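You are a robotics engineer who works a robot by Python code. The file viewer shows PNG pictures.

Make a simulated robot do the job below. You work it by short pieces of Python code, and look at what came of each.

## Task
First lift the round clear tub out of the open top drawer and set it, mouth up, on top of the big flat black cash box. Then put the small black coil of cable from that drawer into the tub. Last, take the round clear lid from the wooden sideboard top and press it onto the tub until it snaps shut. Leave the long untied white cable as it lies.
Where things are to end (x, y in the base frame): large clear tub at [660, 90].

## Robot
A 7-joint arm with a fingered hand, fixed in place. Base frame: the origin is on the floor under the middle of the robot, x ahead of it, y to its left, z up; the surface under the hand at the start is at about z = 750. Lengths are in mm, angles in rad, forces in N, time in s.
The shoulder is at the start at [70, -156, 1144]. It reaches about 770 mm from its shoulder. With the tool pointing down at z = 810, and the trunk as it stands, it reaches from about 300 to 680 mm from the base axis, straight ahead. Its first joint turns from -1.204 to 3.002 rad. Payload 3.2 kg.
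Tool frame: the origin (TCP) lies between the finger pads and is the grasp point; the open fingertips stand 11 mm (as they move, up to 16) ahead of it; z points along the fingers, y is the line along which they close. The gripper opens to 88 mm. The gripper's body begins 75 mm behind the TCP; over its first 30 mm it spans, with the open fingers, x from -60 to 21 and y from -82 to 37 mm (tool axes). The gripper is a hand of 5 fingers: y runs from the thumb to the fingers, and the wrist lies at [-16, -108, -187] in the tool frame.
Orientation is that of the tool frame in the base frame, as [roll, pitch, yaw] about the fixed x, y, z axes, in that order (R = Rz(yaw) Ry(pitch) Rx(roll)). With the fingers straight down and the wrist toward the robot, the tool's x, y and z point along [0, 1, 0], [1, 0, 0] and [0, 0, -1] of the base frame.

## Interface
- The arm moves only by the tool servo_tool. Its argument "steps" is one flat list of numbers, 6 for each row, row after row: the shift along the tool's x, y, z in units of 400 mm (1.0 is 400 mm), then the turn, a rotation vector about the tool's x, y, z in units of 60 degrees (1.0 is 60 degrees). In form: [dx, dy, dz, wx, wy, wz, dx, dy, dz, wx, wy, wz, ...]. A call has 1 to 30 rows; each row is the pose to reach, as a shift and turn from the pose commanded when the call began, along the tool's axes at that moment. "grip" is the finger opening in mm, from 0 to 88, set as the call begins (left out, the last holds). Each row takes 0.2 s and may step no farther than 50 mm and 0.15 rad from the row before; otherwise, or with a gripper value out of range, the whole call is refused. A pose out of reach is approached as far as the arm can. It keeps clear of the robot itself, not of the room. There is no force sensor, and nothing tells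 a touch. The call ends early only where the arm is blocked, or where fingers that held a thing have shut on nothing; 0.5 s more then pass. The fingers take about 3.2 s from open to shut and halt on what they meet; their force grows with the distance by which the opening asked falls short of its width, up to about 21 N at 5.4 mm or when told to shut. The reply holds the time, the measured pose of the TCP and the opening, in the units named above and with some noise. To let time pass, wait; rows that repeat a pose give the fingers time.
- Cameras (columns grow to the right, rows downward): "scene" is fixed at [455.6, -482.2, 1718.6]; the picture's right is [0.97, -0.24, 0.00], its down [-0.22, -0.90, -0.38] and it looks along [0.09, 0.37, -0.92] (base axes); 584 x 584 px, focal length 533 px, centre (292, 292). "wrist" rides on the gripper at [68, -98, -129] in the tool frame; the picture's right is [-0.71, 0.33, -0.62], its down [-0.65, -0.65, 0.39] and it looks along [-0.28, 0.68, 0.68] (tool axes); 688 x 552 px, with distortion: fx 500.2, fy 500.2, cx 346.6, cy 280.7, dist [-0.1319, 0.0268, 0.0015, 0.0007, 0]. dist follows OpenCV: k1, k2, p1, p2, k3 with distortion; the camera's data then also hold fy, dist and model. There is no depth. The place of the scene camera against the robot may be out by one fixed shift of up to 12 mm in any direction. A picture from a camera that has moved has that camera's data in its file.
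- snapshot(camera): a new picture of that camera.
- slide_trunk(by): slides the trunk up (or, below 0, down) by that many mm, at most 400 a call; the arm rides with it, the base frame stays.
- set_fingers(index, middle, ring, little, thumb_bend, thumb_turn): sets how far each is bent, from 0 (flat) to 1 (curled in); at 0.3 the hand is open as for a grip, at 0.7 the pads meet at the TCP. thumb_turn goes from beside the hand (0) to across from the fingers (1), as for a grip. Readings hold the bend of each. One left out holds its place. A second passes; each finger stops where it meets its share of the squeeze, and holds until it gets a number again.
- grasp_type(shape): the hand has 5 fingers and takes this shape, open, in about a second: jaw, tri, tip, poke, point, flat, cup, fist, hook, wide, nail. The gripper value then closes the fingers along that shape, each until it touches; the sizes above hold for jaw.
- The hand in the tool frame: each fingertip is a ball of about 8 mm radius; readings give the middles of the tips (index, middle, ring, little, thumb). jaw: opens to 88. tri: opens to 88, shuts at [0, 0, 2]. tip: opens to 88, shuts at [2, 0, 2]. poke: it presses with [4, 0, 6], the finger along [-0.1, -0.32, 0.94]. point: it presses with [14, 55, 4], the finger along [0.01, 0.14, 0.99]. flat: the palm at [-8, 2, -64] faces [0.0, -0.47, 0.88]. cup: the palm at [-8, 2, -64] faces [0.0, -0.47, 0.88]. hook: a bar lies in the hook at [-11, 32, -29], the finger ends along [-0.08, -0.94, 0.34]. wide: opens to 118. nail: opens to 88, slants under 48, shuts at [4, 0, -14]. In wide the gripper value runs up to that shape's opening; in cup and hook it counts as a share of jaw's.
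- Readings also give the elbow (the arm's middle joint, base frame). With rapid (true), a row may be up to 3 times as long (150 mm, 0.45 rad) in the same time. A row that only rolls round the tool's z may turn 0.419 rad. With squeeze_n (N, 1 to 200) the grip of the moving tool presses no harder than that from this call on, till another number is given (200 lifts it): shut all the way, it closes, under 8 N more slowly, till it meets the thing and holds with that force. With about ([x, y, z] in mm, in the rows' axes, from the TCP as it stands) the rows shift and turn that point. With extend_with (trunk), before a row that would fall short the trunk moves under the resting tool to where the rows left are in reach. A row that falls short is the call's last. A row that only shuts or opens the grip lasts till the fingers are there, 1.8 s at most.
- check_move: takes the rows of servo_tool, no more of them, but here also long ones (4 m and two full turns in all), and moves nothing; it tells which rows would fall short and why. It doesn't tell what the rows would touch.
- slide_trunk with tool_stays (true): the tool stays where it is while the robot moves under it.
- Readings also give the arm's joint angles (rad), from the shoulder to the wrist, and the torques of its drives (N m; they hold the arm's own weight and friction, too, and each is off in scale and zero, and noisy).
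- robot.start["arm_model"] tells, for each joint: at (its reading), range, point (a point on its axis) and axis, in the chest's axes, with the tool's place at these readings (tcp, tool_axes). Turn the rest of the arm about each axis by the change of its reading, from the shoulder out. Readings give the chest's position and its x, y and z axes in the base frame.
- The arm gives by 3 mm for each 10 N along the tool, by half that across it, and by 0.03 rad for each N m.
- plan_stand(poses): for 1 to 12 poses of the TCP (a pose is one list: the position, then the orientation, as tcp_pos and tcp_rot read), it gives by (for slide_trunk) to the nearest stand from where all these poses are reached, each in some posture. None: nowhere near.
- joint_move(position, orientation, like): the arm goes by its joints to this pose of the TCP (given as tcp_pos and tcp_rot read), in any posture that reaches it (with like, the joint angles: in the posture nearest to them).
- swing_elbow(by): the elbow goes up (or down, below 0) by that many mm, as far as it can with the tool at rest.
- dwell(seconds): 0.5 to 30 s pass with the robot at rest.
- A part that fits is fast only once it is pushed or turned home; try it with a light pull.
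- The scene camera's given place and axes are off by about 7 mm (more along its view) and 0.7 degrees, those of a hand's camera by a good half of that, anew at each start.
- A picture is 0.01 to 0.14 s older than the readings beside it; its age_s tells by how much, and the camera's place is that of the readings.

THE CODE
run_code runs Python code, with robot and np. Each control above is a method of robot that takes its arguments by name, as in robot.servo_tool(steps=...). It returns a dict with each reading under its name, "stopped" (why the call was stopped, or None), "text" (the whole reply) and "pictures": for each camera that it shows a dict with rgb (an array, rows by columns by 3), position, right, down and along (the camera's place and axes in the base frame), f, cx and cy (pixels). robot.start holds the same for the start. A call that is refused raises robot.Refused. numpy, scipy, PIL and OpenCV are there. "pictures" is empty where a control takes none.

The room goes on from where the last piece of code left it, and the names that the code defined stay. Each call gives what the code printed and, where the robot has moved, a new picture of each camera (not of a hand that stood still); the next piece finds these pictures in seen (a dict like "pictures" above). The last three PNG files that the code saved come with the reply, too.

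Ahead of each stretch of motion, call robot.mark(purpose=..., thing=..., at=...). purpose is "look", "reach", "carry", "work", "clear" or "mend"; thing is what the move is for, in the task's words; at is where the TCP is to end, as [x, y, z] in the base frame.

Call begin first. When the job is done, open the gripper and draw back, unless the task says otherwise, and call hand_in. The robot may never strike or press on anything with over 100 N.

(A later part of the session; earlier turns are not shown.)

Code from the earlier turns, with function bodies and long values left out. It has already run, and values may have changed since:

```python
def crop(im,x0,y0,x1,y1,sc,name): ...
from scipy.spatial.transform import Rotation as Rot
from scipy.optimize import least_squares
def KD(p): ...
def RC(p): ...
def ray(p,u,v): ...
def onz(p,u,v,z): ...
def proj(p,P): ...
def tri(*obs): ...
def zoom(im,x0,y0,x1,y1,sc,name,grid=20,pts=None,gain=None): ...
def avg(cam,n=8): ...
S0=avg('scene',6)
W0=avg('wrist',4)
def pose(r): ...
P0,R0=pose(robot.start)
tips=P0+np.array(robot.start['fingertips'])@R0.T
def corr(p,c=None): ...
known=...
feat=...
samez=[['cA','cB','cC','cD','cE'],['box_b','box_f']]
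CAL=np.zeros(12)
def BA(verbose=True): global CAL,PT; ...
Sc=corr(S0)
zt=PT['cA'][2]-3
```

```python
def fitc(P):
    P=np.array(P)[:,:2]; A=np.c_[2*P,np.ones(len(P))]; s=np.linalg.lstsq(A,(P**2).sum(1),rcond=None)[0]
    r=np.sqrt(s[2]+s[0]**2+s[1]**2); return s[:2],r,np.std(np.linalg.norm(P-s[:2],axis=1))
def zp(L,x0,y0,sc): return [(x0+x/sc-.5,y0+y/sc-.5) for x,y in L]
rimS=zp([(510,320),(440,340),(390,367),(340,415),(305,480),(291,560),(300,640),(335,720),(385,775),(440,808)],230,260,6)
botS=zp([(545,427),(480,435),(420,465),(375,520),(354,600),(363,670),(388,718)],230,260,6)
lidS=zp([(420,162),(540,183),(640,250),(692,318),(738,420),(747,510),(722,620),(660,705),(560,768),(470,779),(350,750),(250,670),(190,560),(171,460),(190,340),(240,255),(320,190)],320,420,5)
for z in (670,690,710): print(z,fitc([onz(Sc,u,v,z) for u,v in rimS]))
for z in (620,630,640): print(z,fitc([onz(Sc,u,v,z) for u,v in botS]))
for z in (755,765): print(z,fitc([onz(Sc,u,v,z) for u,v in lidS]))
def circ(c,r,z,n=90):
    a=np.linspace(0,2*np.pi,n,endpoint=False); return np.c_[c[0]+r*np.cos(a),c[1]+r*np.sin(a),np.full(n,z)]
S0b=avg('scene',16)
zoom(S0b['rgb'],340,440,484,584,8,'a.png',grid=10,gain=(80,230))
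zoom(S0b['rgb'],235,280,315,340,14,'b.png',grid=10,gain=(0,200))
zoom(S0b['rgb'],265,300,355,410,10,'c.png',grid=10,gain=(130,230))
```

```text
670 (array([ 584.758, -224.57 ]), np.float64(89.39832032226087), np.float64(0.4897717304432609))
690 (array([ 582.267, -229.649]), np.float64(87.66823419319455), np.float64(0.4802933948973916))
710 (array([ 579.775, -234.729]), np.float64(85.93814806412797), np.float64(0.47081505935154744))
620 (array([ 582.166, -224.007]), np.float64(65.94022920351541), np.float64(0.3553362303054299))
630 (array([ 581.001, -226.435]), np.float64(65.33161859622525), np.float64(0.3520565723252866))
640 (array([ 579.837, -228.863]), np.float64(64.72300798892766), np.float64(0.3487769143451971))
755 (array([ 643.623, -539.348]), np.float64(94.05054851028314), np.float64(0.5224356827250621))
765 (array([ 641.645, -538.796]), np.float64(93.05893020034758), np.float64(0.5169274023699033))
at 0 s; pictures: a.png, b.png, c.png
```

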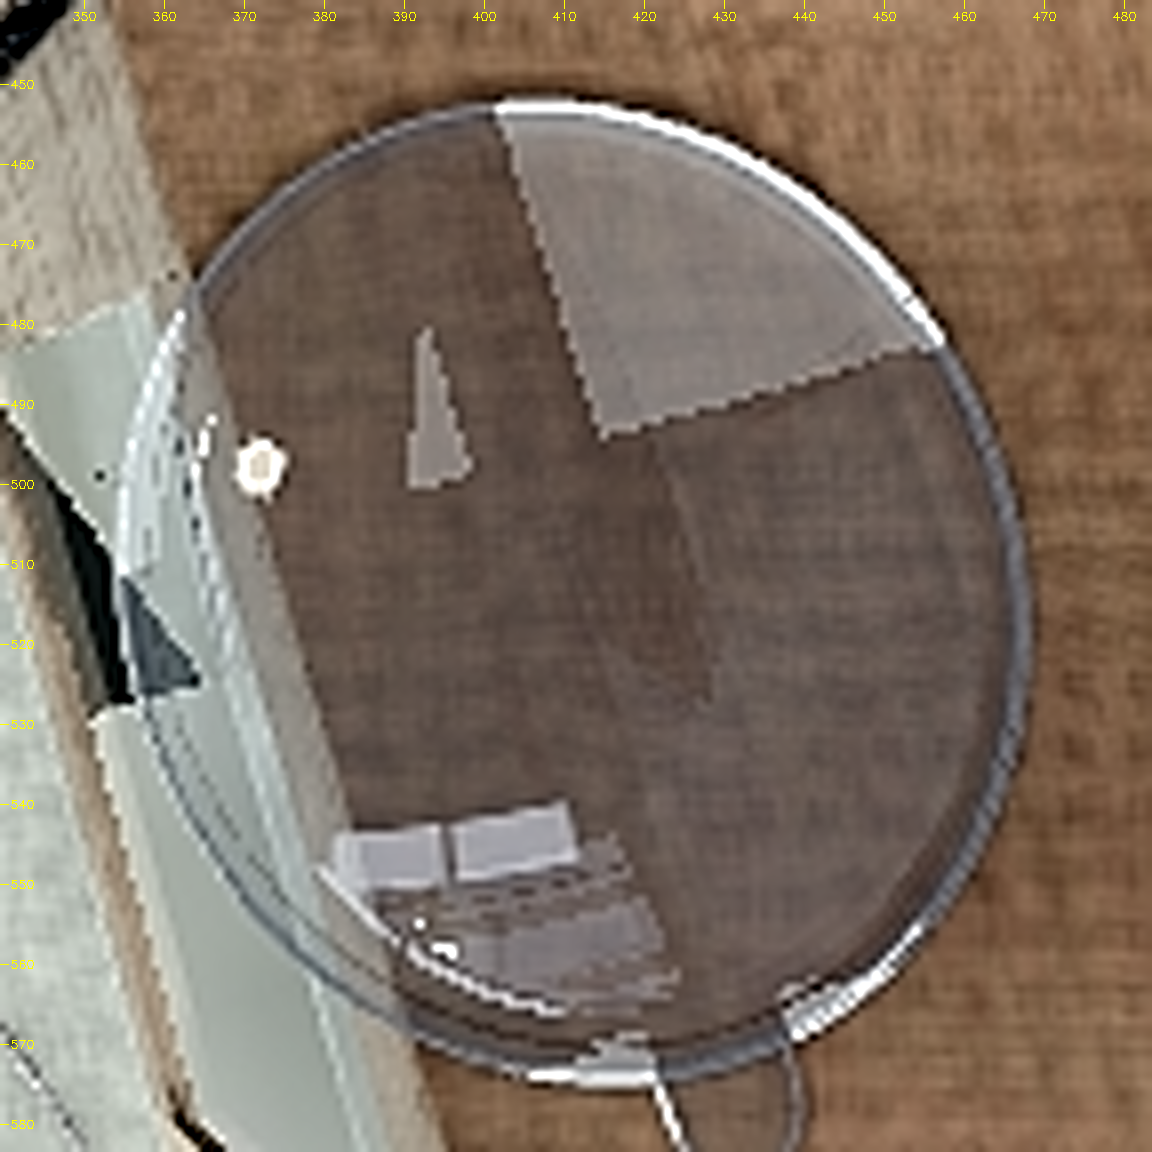

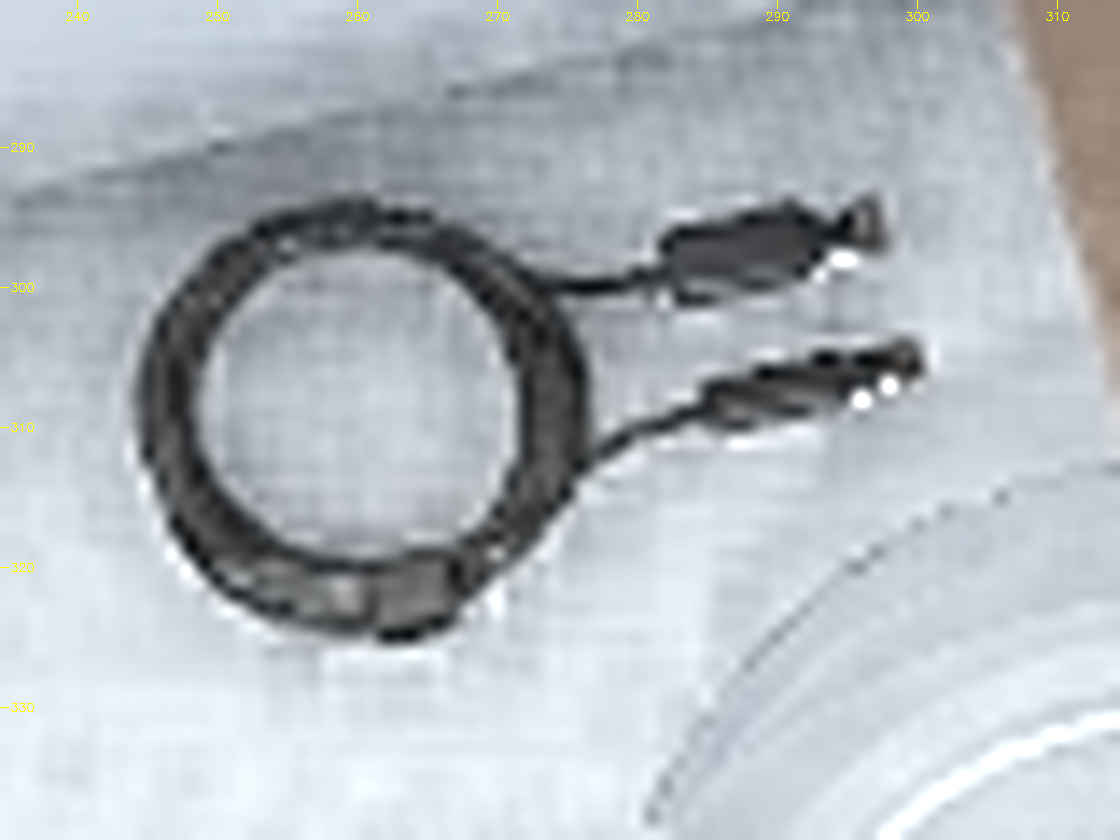

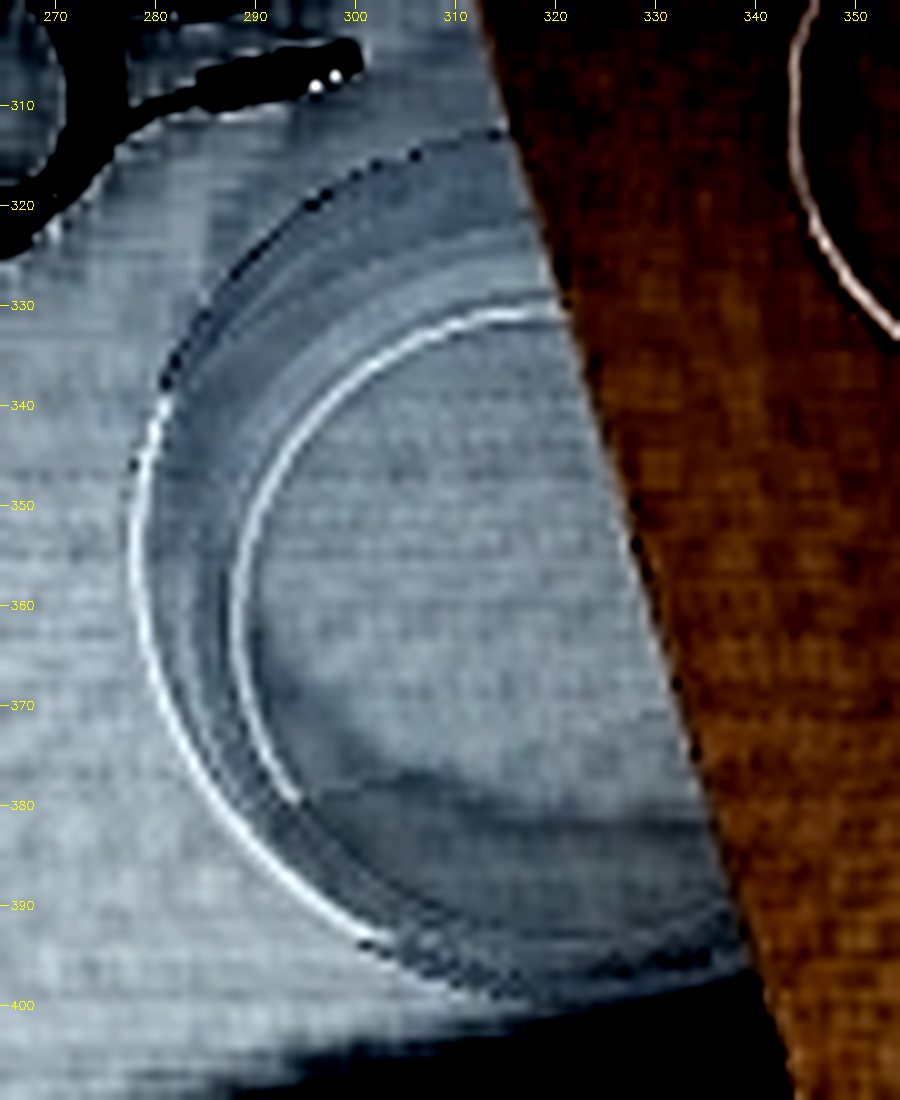

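```python
from scipy.spatial.transform import Slerp
RD=np.array([[0,1,0],[1,0,0],[0,0,-1.]]).T
def ori(yaw=0,tilt=0,roll=0):
    return Rot.from_euler('z',yaw,degrees=True).as_matrix()@Rot.from_euler('y',-tilt,degrees=True).as_matrix()@RD@Rot.from_euler('z',roll,degrees=True).as_matrix()
def rpy(R): return Rot.from_matrix(R).as_euler('xyz').tolist()
cmdP,cmdR=P0.copy(),R0.copy()
def plan(wps,v=40,w=0.12,blend=0.35,ease=True,start=None):
    sP,sR=(cmdP,cmdR) if start is None else start
    Ps=[sP]+[np.array(p,float) for p,_ in wps]; Rs=[sR]
    for _,R in wps: Rs.append(Rs[-1] if R is None else R)
    T=[0]
    for i in range(len(wps)):
        T.append(T[-1]+max(np.linalg.norm(Ps[i+1]-Ps[i])/v,Rot.from_matrix(Rs[i].T@Rs[i+1]).magnitude()/w,1e-3))
    T=np.array(T); sl=Slerp(T,Rot.from_matrix(np.array(Rs))); Ps=np.array(Ps)
    n=int(np.ceil(T[-1]+(1.0 if ease and T[-1]>1.5 else 0)))
    wt=np.ones(n)
    if ease and n>=3: wt[0]=.55; wt[-1]=.45
    ts=np.minimum(np.cumsum(wt)/wt.sum()*T[-1],T[-1])
    out=[]
    for t in ts:
        h=min(blend*2,t,T[-1]-t)
        tt=np.linspace(t-h,t+h,9)
        out.append((np.array([np.interp(tt,T,Ps[:,k]).mean() for k in range(3)]),sl(t).as_matrix()))
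    return out
def rows(path):
    st=[]
    for P,R in path:
        st+=list(cmdR.T@(P-cmdP)/400)+list(Rot.from_matrix(cmdR.T@R).as_rotvec()/np.radians(60))
    return [float(x) for x in st]
last=robot.start
def show(r):
    P,R=pose(r)
    print('t',r['clock'],'stopped',r['stopped'],'P',P,'err',P-cmdP,'rot err',Rot.from_matrix(R@cmdR.T).as_rotvec(),'open',r['opening'])
    print(' q',r['joint angles'],'tau',r['joint torques'],'elbow',r['elbow'],'chest',r['chest position'][2]); print(' tips',r['fingertips'],r['bend'])
def run(path,**kw):
    global cmdP,cmdR,last
    for i in range(0,len(path),30):
        seg=path[i:i+30]
        r=robot.servo_tool(steps=rows(seg),**kw); last=r
        cmdP,cmdR=seg[-1][0].copy(),seg[-1][1].copy()
        show(r)
        if r['stopped'] or np.linalg.norm(pose(r)[0]-cmdP)>25:
            print(r['text']); cmdP,cmdR=pose(r); break
    return r
def go(wps,v=40,w=.12,blend=.35,**kw): return run(plan(wps,v,w,blend),**kw)
def chk(path): print(robot.check_move(steps=rows(path))['text'])
def look(n=4):
    S=avg('scene',n); W=avg('wrist',n); return S,W
# arm model
AM=robot.start['arm_model']
def fk(q,chest=np.array([0.8,-0.7,1143.9])):
    R=np.eye(3);t=np.zeros(3);pts=[];axs=[]
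    for i in range(7):
        p=np.array(AM['point'][i]);a=np.array(AM['axis'][i]);a=a/np.linalg.norm(a)
        pts.append(R@p+t+chest);axs.append(R@a)
        Ri=Rot.from_rotvec(a*(q[i]-AM['at'][i])).as_matrix()
        t=t+R@(p-Ri@p);R=R@Ri
    return R@np.array(AM['tcp'])+t+chest,R@np.array(AM['tool_axes']).T,np.array(pts),np.array(axs)
def wcam(P,R):
    q=dict(W0); q['position']=P+R@R0.T@(np.array(W0['position'])-P0)
    q['right'],q['down'],q['along']=RC(W0)@R0@R.T; return corr(q)
Rg=ori(18,6)
for P in ([470,-235,830],[480,-245,790],[490,-250,750]):
    wc=wcam(np.array(P,float),Rg); print(P,proj(wc,[[583,-227,680],[495,-227,680],[583,-139,680],[488,-86,630],[642,-539,760]]).round().tolist())
chk([(np.array([480,-240,900.]),Rg),(np.array([502,-253,660.]),Rg),(np.array([400,-253,680.]),Rg),(np.array([400,-253,800.]),Rg),(np.array([450,-150,930.]),Rg),(np.array([579,64,930.]),Rg),(np.array([579,64,880.]),Rg)])
for yaw in (-30,-15,0):
    print(yaw,robot.plan_stand(poses=[[564,-539,762]+rpy(ori(yaw,90,180)),[557,70,910]+rpy(ori(15,90,180))])['text'])
```

```text
[470, -235, 830] [[267.0, 349.0], [179.0, 420.0], [195.0, 249.0], [12.0, 270.0], [608.0, 586.0]]
[480, -245, 790] [[283.0, 321.0], [187.0, 395.0], [204.0, 211.0], [1.0, 231.0], [652.0, 581.0]]
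[490, -250, 750] [[308.0, 294.0], [204.0, 372.0], [220.0, 172.0], [-6.0, 189.0], [706.0, 580.0]]
every row is in reach
fingertips at the last pose, as now bent (base frame): [[623.0, 88.0, 887.0], [631.0, 71.0, 883.0], [635.0, 54.0, 887.0], [635.0, 35.0, 905.0], [529.0, 48.0, 873.0]]
-30 by: -200.0
-15 by: -200.0
0 by: -200.0
at 0 s; pictures: scene, wrist
```

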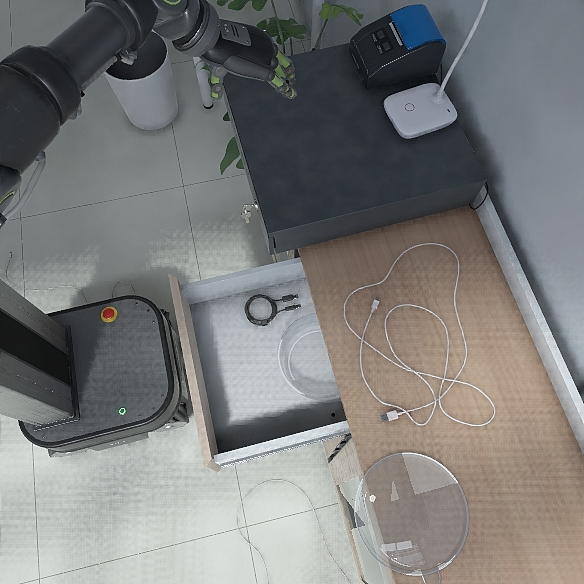

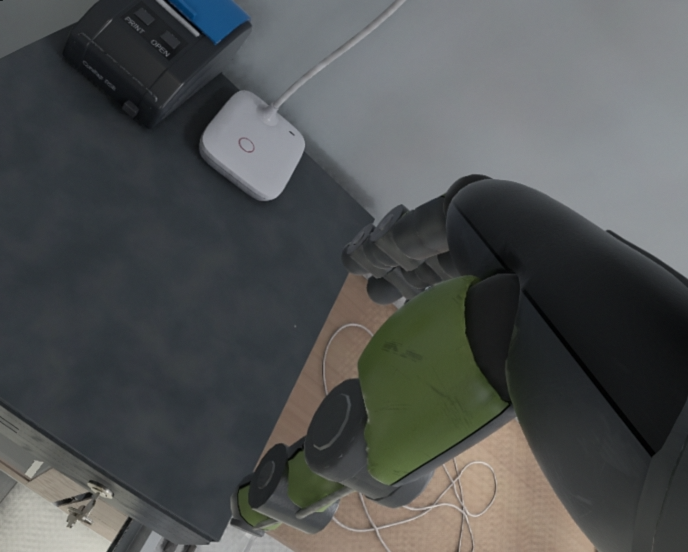

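```python
robot.mark(purpose="reach",thing="round clear tub",at=[488,-246,795])
r=go([([495,-200,930],ori(14,5)),([488,-246,795],Rg)],v=44,grip=44)
S1,W1=look()
Wc=corr(W1)
zoom(W1['rgb'],0,60,480,552,2.5,'a.png',grid=20,pts=[proj(Wc,circ((583.5,-227),88.5,680)),proj(Wc,circ((581,-226.4),65.3,630)),proj(Wc,circ((488,-86),30,632))])
zoom(S1['rgb'],150,220,400,480,4,'b.png',grid=20,pts=[proj(corr(S1),pose(r)[0]+np.array(r['fingertips'])@pose(r)[1].T)])
```

```text
t 3.0 stopped None P [ 487.9 -246.5  795.2] err [-0.1 -0.5  0.2] rot err [-0.003  0.     0.002] open 44.3
 q [2.117, 1.241, 0.353, 1.855, 0.693, 0.183, -2.15] tau [8.92, -3.69, 5.64, -0.21, -0.12, -0.4, 0.05] elbow [162.0, -389.5, 1166.9] chest 1144.1
 tips [[9.3, 29.3, 2.9], [-10.4, 29.6, 3.0], [-27.6, 30.4, -0.8], [-44.3, 30.2, -13.2], [0.2, -31.3, 2.0]] [0.5, 0.5, 0.5, 0.5, 0.49, 1.0]
at 3 s; pictures: scene, wrist, a.png, b.png
```

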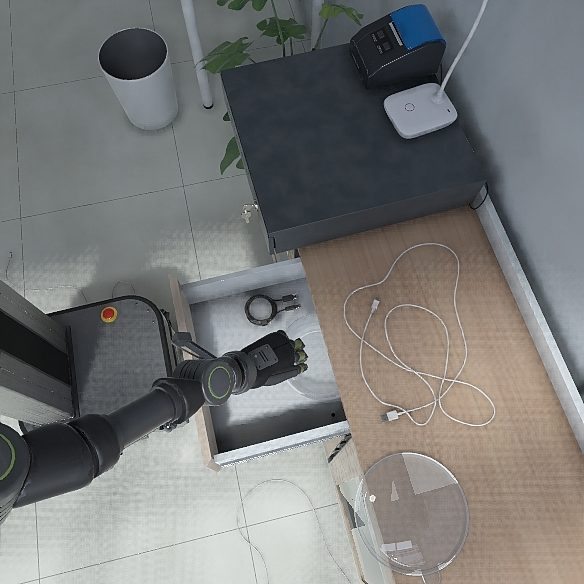

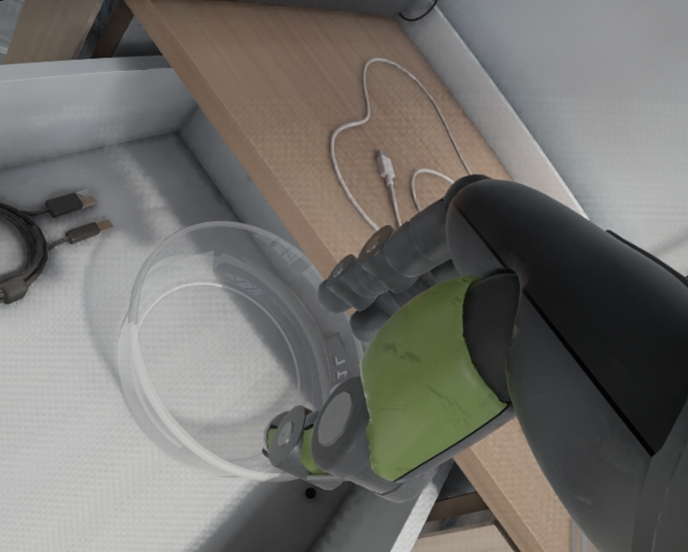

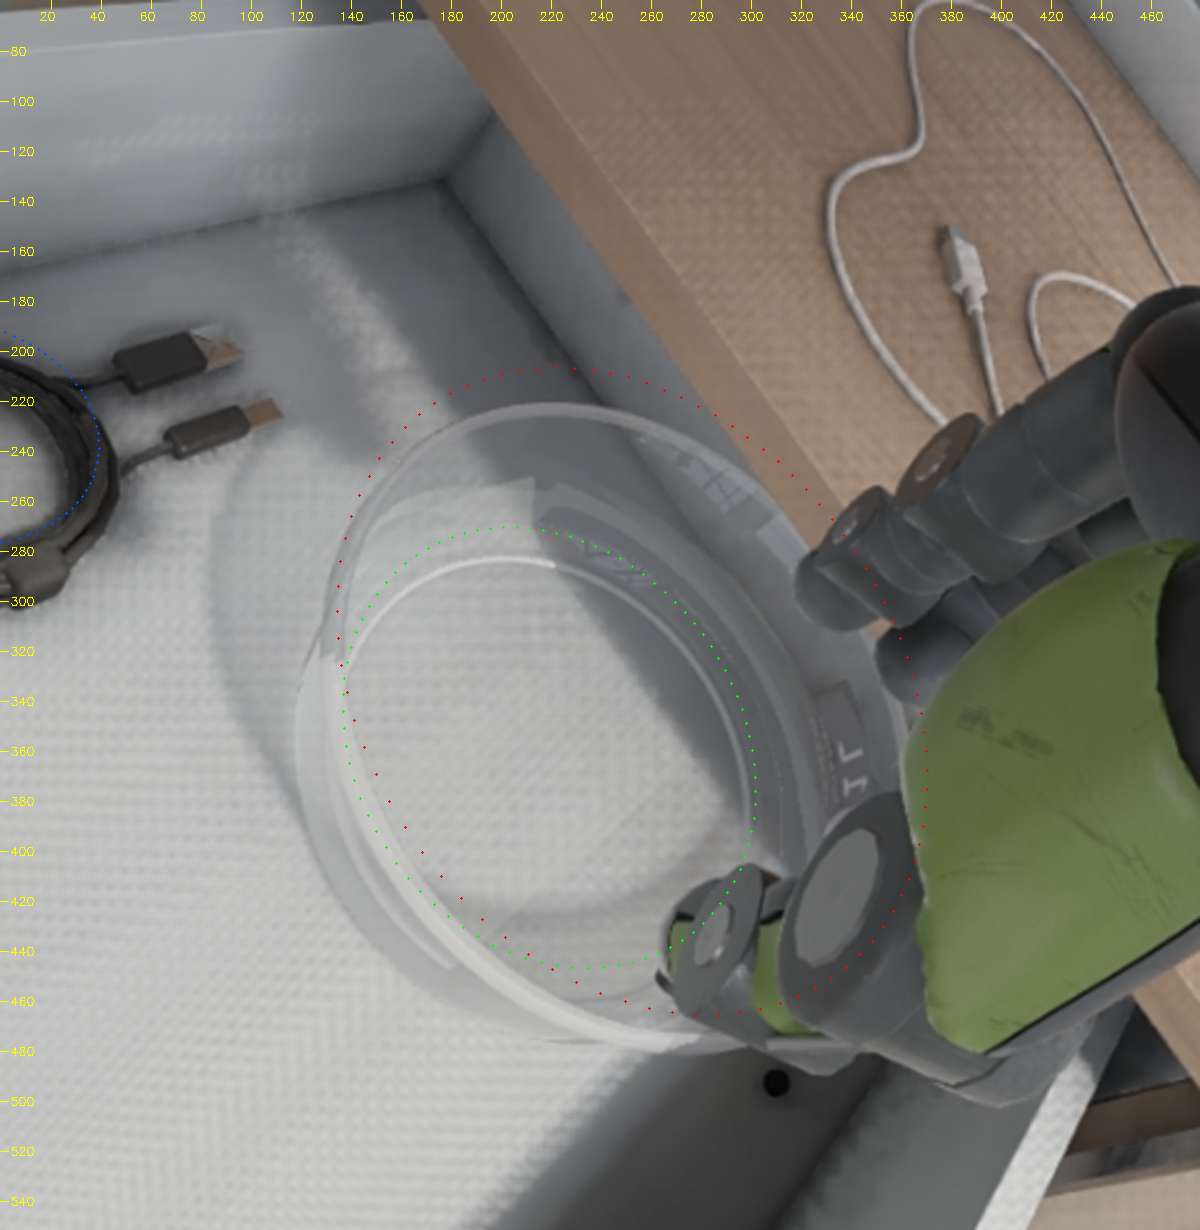

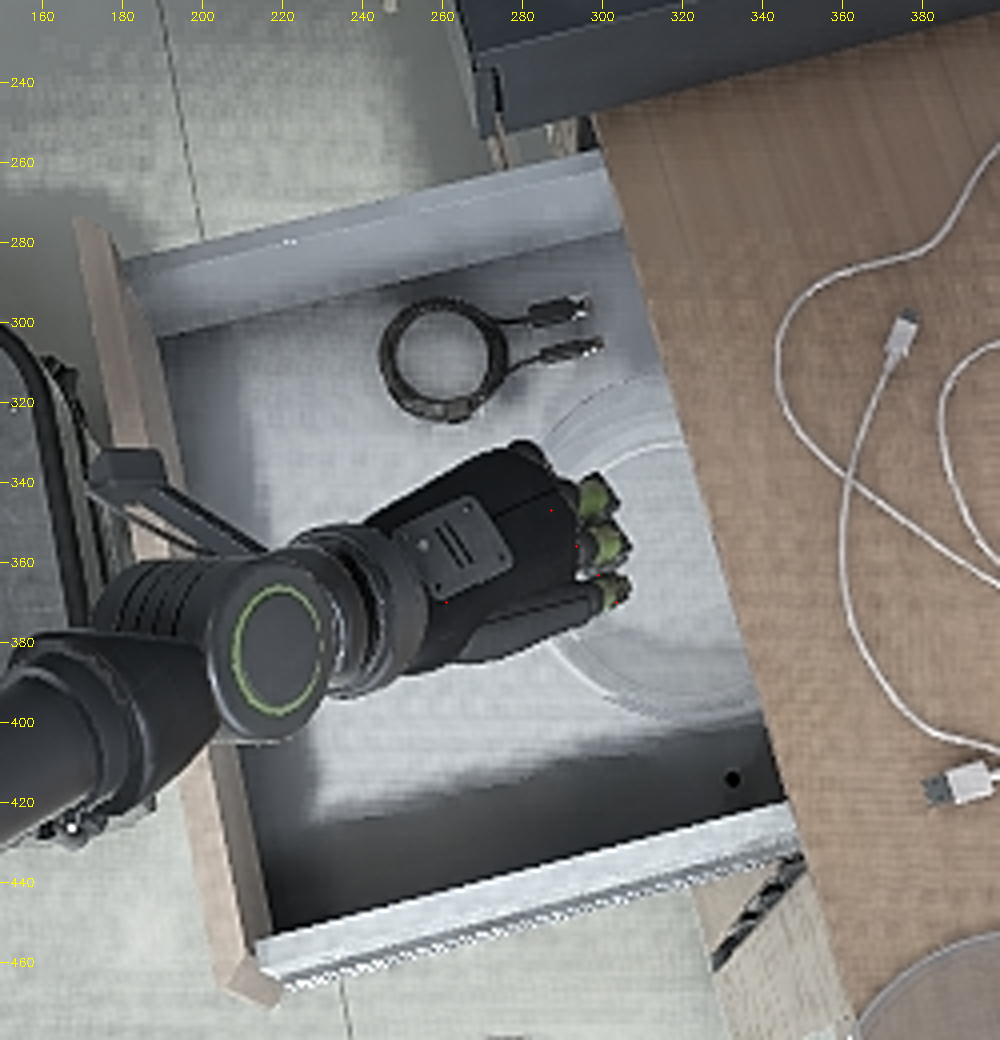

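```python
P1,R1=pose(r); t1=P1+np.array(r['fingertips'])@R1.T
known+= [(W1,t1[0],(335.5,294.5),2),(W1,t1[1],(367,325),2)]
feat.update({'hole':[(S0,332.7,414.2),(W1,310.2,492.8)],'p1':[(S0,297.7,295.3),(W1,93,195)],'p2':[(S0,300.5,305),(W1,111,223)],'wp':[(S0,377.3,297.5),(W1,378,151)],'tie':[(S0,264,321.7),(W1,13,289)],'box_bb':[(S0,470,204.5),(W1,398,15)]})
samez[0].append('wp')
BA()
Sc=corr(S0);Wc=corr(W1)
rimW=zp([(550,404),(470,418),(400,452),(352,520),(326,600),(322,680),(340,780),(390,880),(460,965),(540,1020),(620,1046),(650,420),(740,462),(800,520),(895,690)],0,60,2.5)
botW=zp([(510,558),(440,568),(380,605),(350,655),(600,580),(680,640),(735,725),(754,810)],0,60,2.5)
def fit3(obs,x0):
    def res(x): return np.concatenate([[np.linalg.norm(onz(p,u,v,x[2])[:2]-x[:2])-x[3] for u,v in L] for p,L in obs])
    o=least_squares(res,x0); return o.x,np.std(o.fun)
print(fit3([(Sc,rimS),(Wc,rimW)],[583,-227,680,88]))
print(fit3([(Sc,botS),(Wc,botW)],[583,-227,630,65]))
zt=PT['cA'][2]-3
print('edge',[onz(Sc,u,v,zt) for u,v in [(298.3,248),(321,330),(346.5,420),(395,583)]],[onz(Wc,u,v,zt) for u,v in [(188,60),(260,158),(335,255)]])
for z in (740,730,720): print('under',z,[onz(Wc,u,v,z) for u,v in [(168,60),(230,148),(300,245)]])
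zoom(W1['rgb'],100,200,400,500,4,'a.png',grid=20,gain=(70,220))
```

```text
cost 12.017048825981142 CAL [-2.382 -6.991 -3.159  0.012 -0.007 -0.012  4.43   1.981 -3.645  0.    -0.002  0.001]
btn [863.806 161.359 870.145] [[-0.0, 0.1], [0.0, -0.2]]
usb [935.832 134.261 869.876] [[0.0, -0.0], [-0.0, 0.1]]
box_b [961.708 -21.8   844.179] [[0.0, -0.2], [0.3, 0.5]]
box_f [529.614 -29.88  844.54 ] [[0.6, -0.0], [-0.5, 0.6]]
lock [523.915  62.612 796.846] [[0.3, -0.1], [-0.2, 0.4]]
cA [ 654.889 -244.058  751.719] [[0.3, 0.0], [-0.6, 0.4]]
cB [ 727.648 -324.221  751.432] [[-0.3, 0.1], [0.6, -1.2]]
cC [ 777.311 -352.29   751.476] [[0.1, -0.1], [-0.0, 0.6]]
cD [ 794.236 -360.1    751.438] [[-0.4, 0.2], [0.7, -2.2]]
cE [ 748.996 -385.997  751.548] [[-0.1, 0.1], [0.0, -0.2]]
hole [ 578.86  -345.452  611.255] [[-0.1, 0.2], [0.0, -0.3]]
p1 [575.648 -76.242 615.807] [[-0.1, -0.1], [0.1, 0.2]]
p2 [ 576.029 -100.166  614.071] [[0.1, 0.2], [-0.1, -0.2]]
wp [ 709.116 -169.544  751.549] [[-0.1, -0.4], [0.2, 0.6]]
tie [ 489.037 -119.022  617.51 ] [[0.1, 0.2], [-0.1, -0.2]]
box_bb [956.562 -24.047 758.613] [[0.0, 0.1], [-0.1, -0.1]]
[[-0.6, -0.4], [-0.1, 0.7], [-0.2, 2.6], [0.7, 1.3], [1.6, 0.6], [-2.5, -3.0], [1.2, -2.2]]
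(array([ 588.241, -232.241,  662.569,   92.92 ]), np.float64(1.0297309912363235))
(array([ 585.548, -232.832,  612.092,   69.243]), np.float64(0.6723990054743735))
edge [array([588.084, -27.549, 748.719]), array([ 585.716, -205.934,  748.719]), array([ 584.432, -379.044,  748.719]), array([ 586.068, -644.862,  748.719])] [array([586.637, -74.889, 748.719]), array([ 587.43 , -146.48 ,  748.719]), array([ 591.121, -215.768,  748.719])]
under 740 [array([582.58 , -66.546, 740.   ]), array([ 581.614, -131.461,  740.   ]), array([ 581.581, -199.678,  740.   ])]
under 730 [array([594.976, -57.85 , 730.   ]), array([ 593.957, -126.416,  730.   ]), array([ 593.922, -198.469,  730.   ])]
under 720 [array([607.373, -49.154, 720.   ]), array([ 606.299, -121.37 ,  720.   ]), array([ 606.262, -197.26 ,  720.   ])]
at 3 s; pictures: a.png
```

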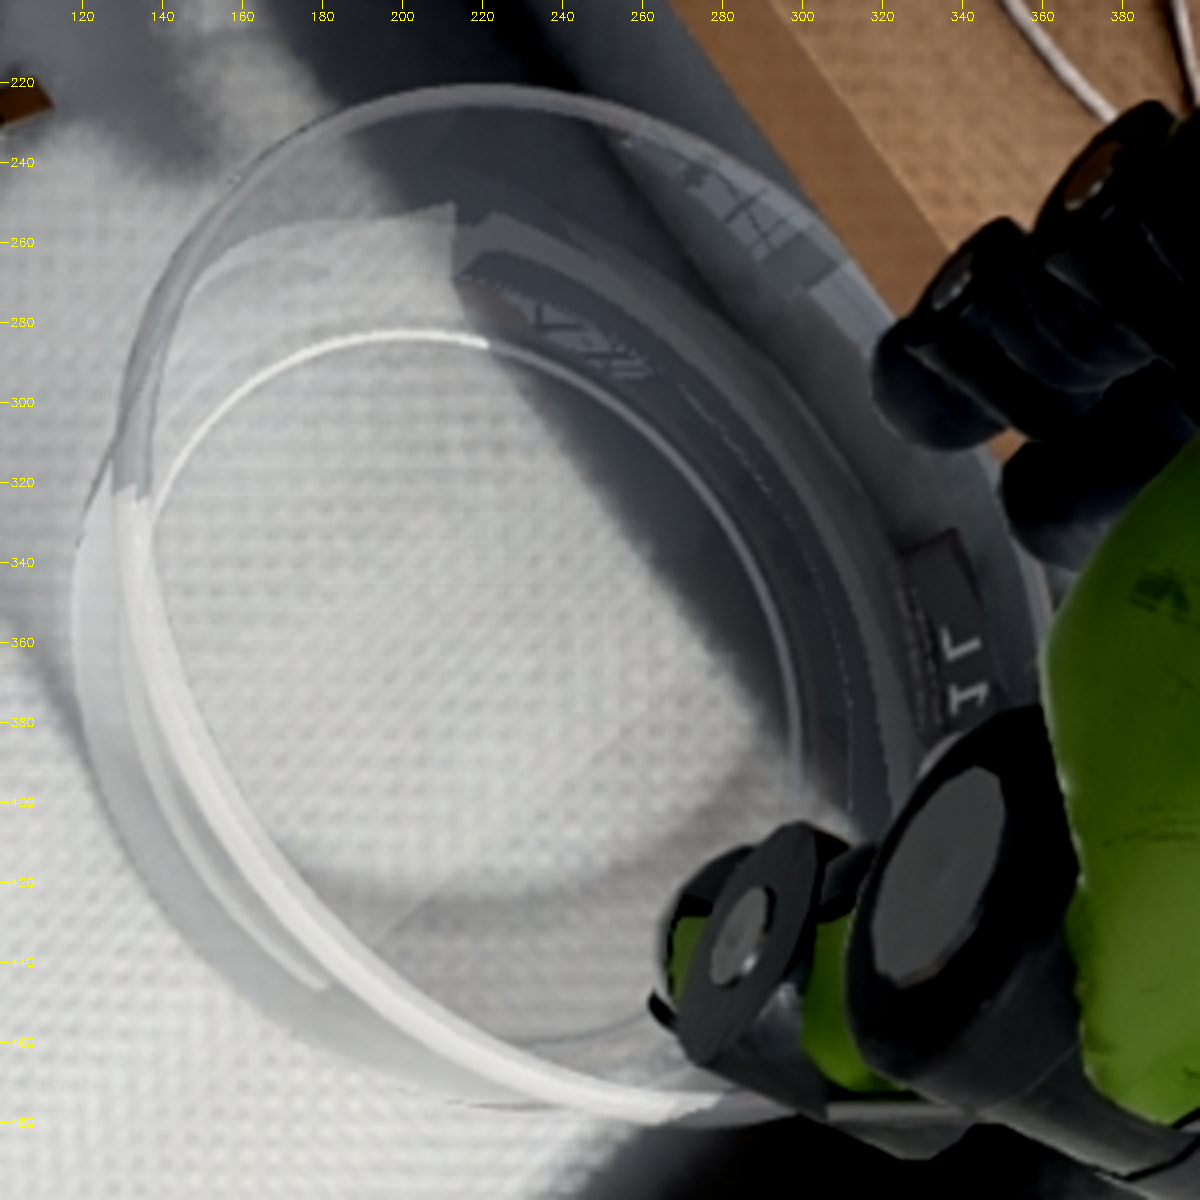

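```python
G=np.array([501.3,-251.4,643])
robot.mark(purpose="reach",thing="round clear tub",at=G.tolist())
r=go([([498,-252,700],Rg),(G,Rg)],v=30)
r=run([(G,Rg)],grip=0)
S2,W2=look()
zoom(W2['rgb'],0,0,688,552,1.6,'a.png',grid=40)
```

```text
t 5.4 stopped None P [ 501.3 -251.1  643.3] err [0.  0.3 0.3] rot err [-0.001  0.001  0.001] open 44.3
 q [0.88, 1.018, 1.412, 1.276, 0.033, 0.042, -1.756] tau [9.43, 4.95, 5.1, 0.41, -0.07, -0.17, -0.01] elbow [186.2, -353.5, 1041.2] chest 1144.1
 tips [[9.3, 29.3, 2.9], [-10.4, 29.6, 3.0], [-27.6, 30.4, -0.8], [-44.3, 30.2, -13.2], [0.2, -31.3, 2.0]] [0.5, 0.5, 0.5, 0.5, 0.49, 1.0]
t 8.6 stopped None P [ 503.2 -249.7  645.1] err [1.9 1.7 2.1] rot err [-0.001 -0.006  0.004] open 0.0
 q [0.866, 1.021, 1.431, 1.279, 0.026, 0.042, -1.759] tau [9.12, 5.05, 4.47, 0.32, -0.08, -0.11, -0.01] elbow [186.8, -355.0, 1041.7] chest 1144.1
 tips [[7.4, 7.5, 1.4], [-12.5, 2.2, 4.6], [-27.6, 2.0, -0.6], [-43.1, 20.6, -12.1], [-1.0, -9.2, 2.3]] [0.7, 0.71, 0.71, 0.59, 0.69, 1.0]
at 9 s; pictures: scene, wrist, a.png
```

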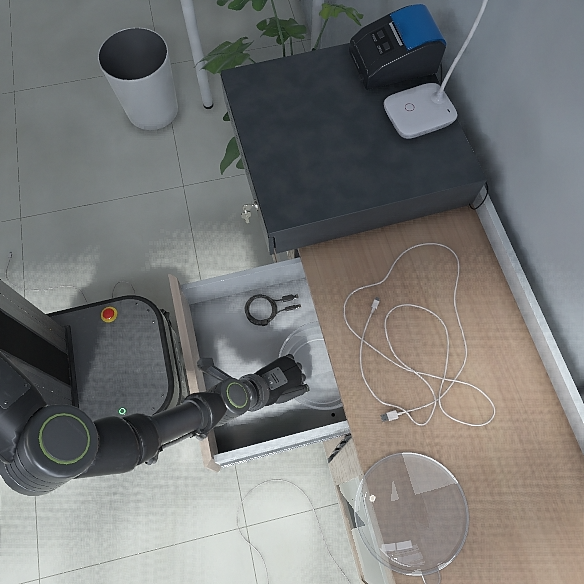

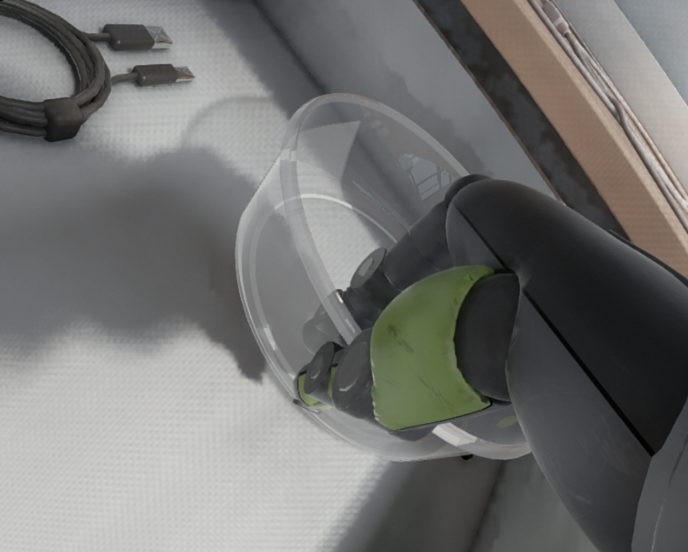

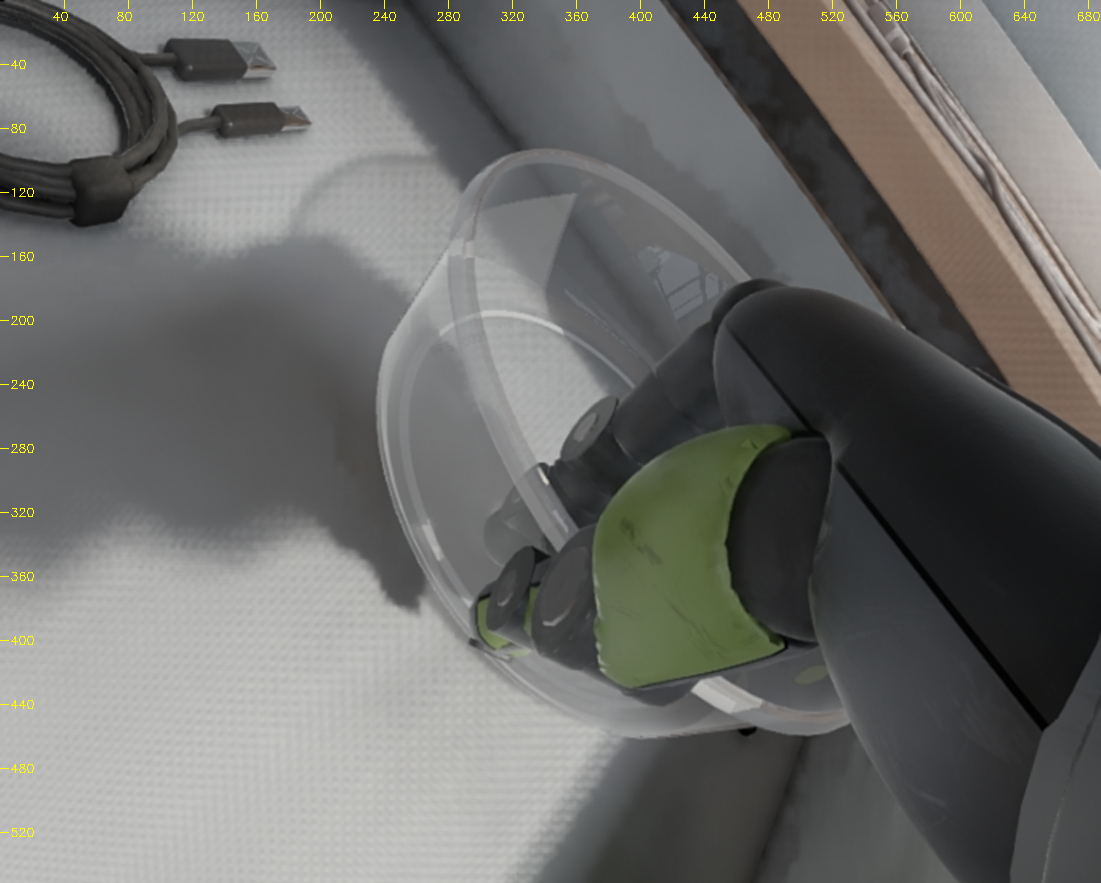

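```python
zoom(S2['rgb'],260,300,360,430,8,'a.png',grid=10,gain=(40,200),pts=[proj(corr(S2),circ((588,-232),92.5,663))])
zoom(W2['rgb'],220,70,560,480,3,'b.png',grid=20,gain=(40,200),pts=[proj(corr(W2),circ((588,-232),92.5,663))])
zoom(W2['rgb'],0,0,220,160,5,'c.png',grid=20,gain=(0,200))
```

```text
at 9 s; pictures: a.png, b.png, c.png
```

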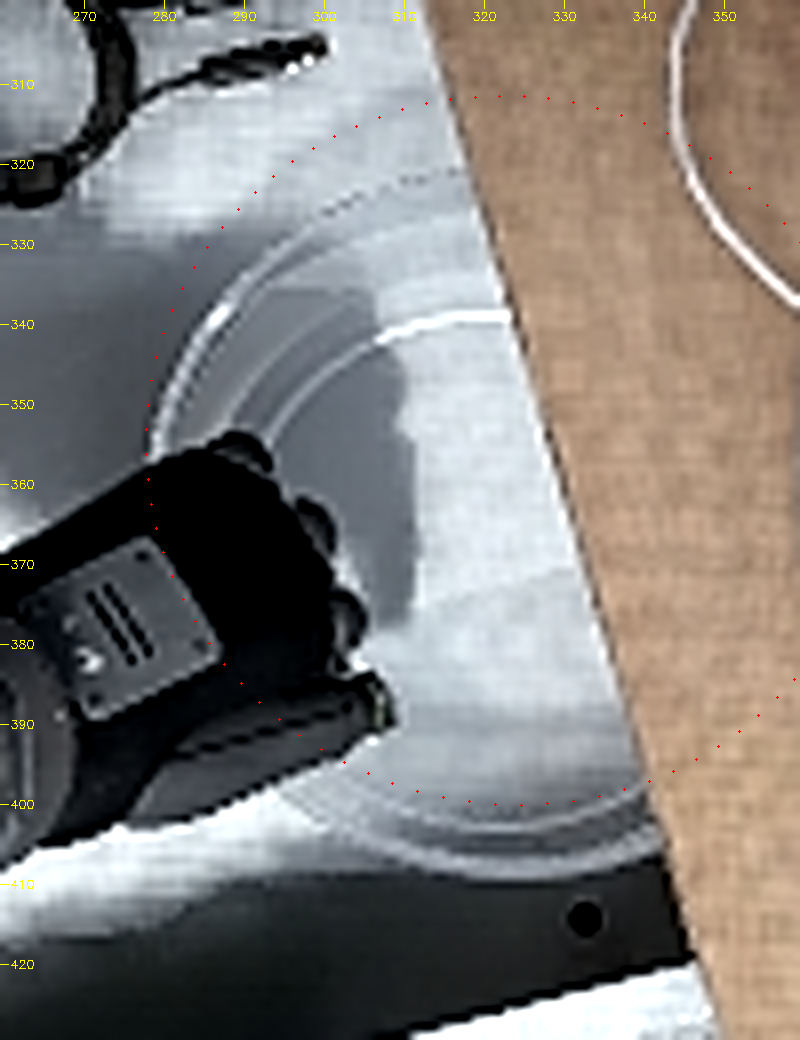

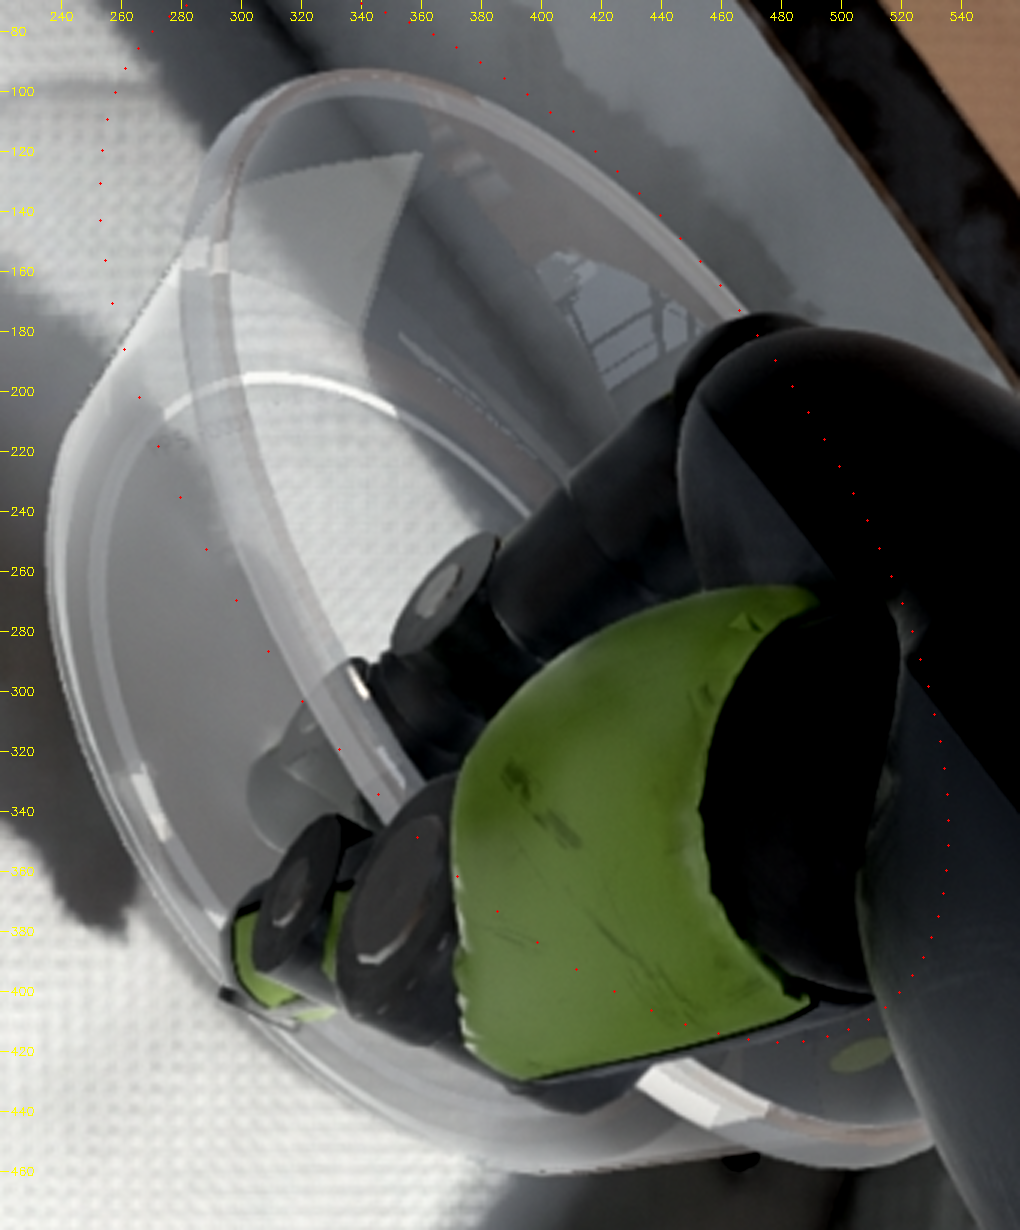

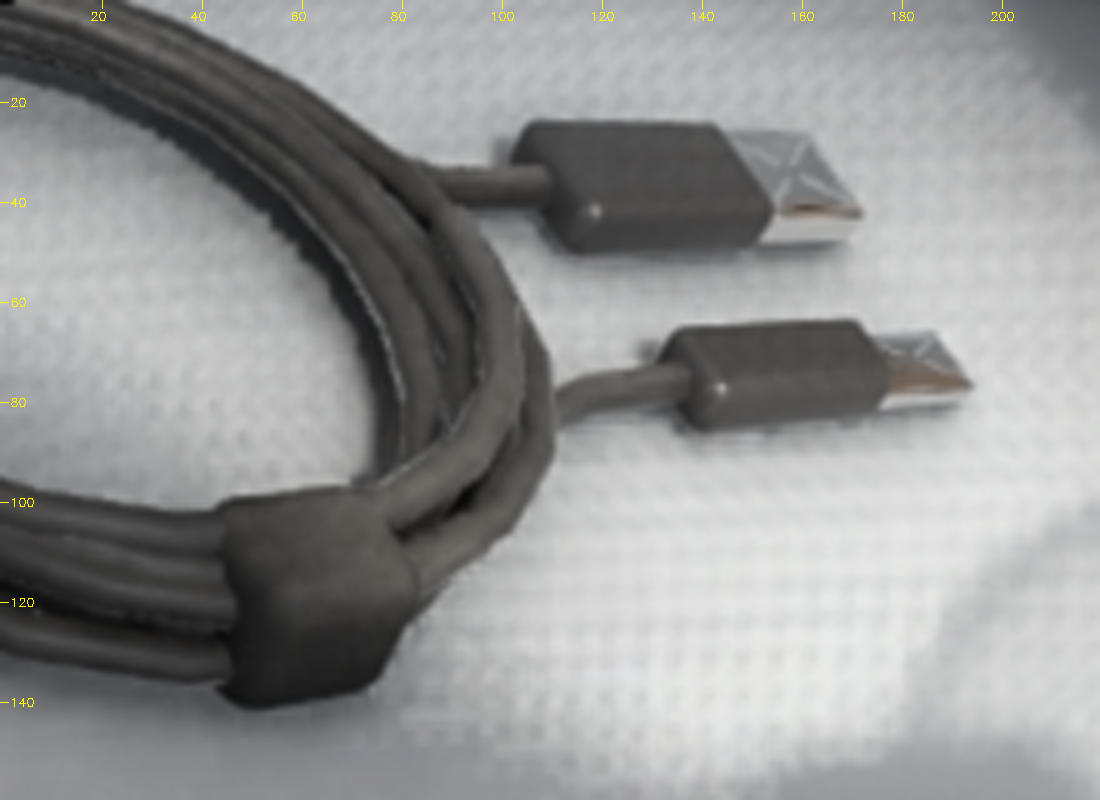

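```python
r2=r;P2,R2=pose(r)
feat['p1'].append((W2,166,33.5)); feat['p2'].append((W2,190,71)); feat['tie'].append((W2,63,106)); feat['hole'].append((W2,466.5,456))
BA(False); print(CAL,{k:PT[k] for k in ('hole','p1','p2','tie','cA','box_f')})
def circ3(c,n,r,N=360):
    n=np.array(n,float);n/=np.linalg.norm(n);a=np.cross([0,1,0],n);a/=np.linalg.norm(a);b=np.cross(n,a)
    t=np.linspace(0,2*np.pi,N,endpoint=False)[:,None]; return np.array(c)+r*(np.cos(t)*a+np.sin(t)*b)
def pdist(uv,L):
    out=[];A=uv;B=np.roll(uv,-1,0);D=B-A
    for q in np.array(L):
        t=np.clip(((q-A)*D).sum(1)/(D*D).sum(1),0,1);E=q-(A+t[:,None]*D);d=np.linalg.norm(E,axis=1);i=d.argmin()
        out.append(d[i]*np.sign(D[i,0]*E[i,1]-D[i,1]*E[i,0]))
    return np.array(out)
def fit6(obs,x0,fix={}):
    x0=np.array(x0,float)
    for k,v in fix.items(): x0[k]=v
    fr=[i for i in range(6) if i not in fix]
    def full(y):
        x=x0.copy();x[fr]=y;return x
    def res(y):
        x=full(y);C=circ3(x[:3],[x[3],x[4],1],x[5])
        return np.concatenate([pdist(proj(p,C),L)/(1.5 if 'dist' in p else .6) for p,L in obs])
    o=least_squares(res,x0[fr],x_scale=np.array([1,1,1,.01,.01,1])[fr],loss='soft_l1'); return full(o.x),np.round(np.std(o.fun),2)
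rimS2=zp([(460,170),(390,183),(320,215),(250,272),(190,350),(155,430),(300,820),(400,865),(500,880),(600,870),(655,850)],260,300,8)
rimW2=zp([(360,69),(300,82),(260,115),(235,180),(228,280),(240,400),(270,500),(320,610),(410,770),(430,78),(520,115),(620,187),(720,285),(800,1112),(860,1127),(915,1125)],220,70,3)
rimW2o=zp([(360,69),(300,80),(240,120),(200,190),(180,290),(190,420),(235,560),(300,700),(375,825),(430,78),(520,115),(620,187),(720,285),(640,1083),(720,1130),(850,1168),(925,1152)],220,70,3)
for L in (rimW2,rimW2o):
    x,e=fit6([(corr(S2),rimS2),(corr(W2),L)],[588,-250,665,0,0,92]); print(x,e, R2.T@(x[:3]-P2))
```

```text
[-0.731 -6.469 -2.548  0.014 -0.004 -0.015  4.93   1.13  -3.059  0.005  0.001  0.001] {'hole': array([ 575.894, -345.932,  612.491]), 'p1': array([572.85 , -77.974, 618.635]), 'p2': array([ 573.21 , -101.485,  616.656]), 'tie': array([ 484.085, -122.523,  629.794]), 'cA': array([ 652.76 , -244.337,  750.908]), 'box_f': array([528.547, -29.887, 843.811])}
[ 580.813 -252.259  673.304    0.031    0.05    91.093] 2.14 [-26.797  75.554 -19.98 ]
[ 580.859 -250.796  667.463   -0.009    0.011   91.09 ] 1.08 [-25.404  75.415 -14.123]
at 9 s; pictures: none, as the robot has not moved
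```

```python
robot.mark(purpose="carry",thing="round clear tub",at=[398,-244,692])
r=go([([490,-250,661],Rg),([435,-246,678],Rg),([398,-244,692],Rg)],v=18)
S3,W3=look(); r3=r; P3,R3=pose(r)
tubT=np.array([-25.4,75.4,-14.1]); nT=R2.T@np.array([0,0,1.])
C=circ3(P3+R3@tubT,R3@nT,91,90)
zoom(S3['rgb'],170,290,360,450,6,'a.png',grid=10,gain=(40,220),pts=[proj(corr(S3),C)])
zoom(W3['rgb'],200,70,560,500,3,'b.png',grid=20,gain=(40,200),pts=[proj(corr(W3),C)])
```

```text
t 10.7 stopped None P [ 397.3 -244.9  693.7] err [-0.7 -0.9  1.7] rot err [-0.004  0.001  0.003] open 0.0
 q [0.55, 1.436, 1.684, 1.873, -0.251, 0.232, -1.59] tau [7.15, 6.32, 4.52, 1.29, -0.11, -0.11, -0.02] elbow [105.6, -396.8, 1093.7] chest 1143.9
 tips [[6.8, 6.3, 1.0], [-7.9, 2.2, 3.8], [-27.5, 3.1, -0.4], [-44.8, 21.3, -11.9], [-1.0, -9.2, 2.3]] [0.7, 0.71, 0.71, 0.58, 0.69, 1.0]
at 11 s; pictures: scene, wrist, a.png, b.png
```

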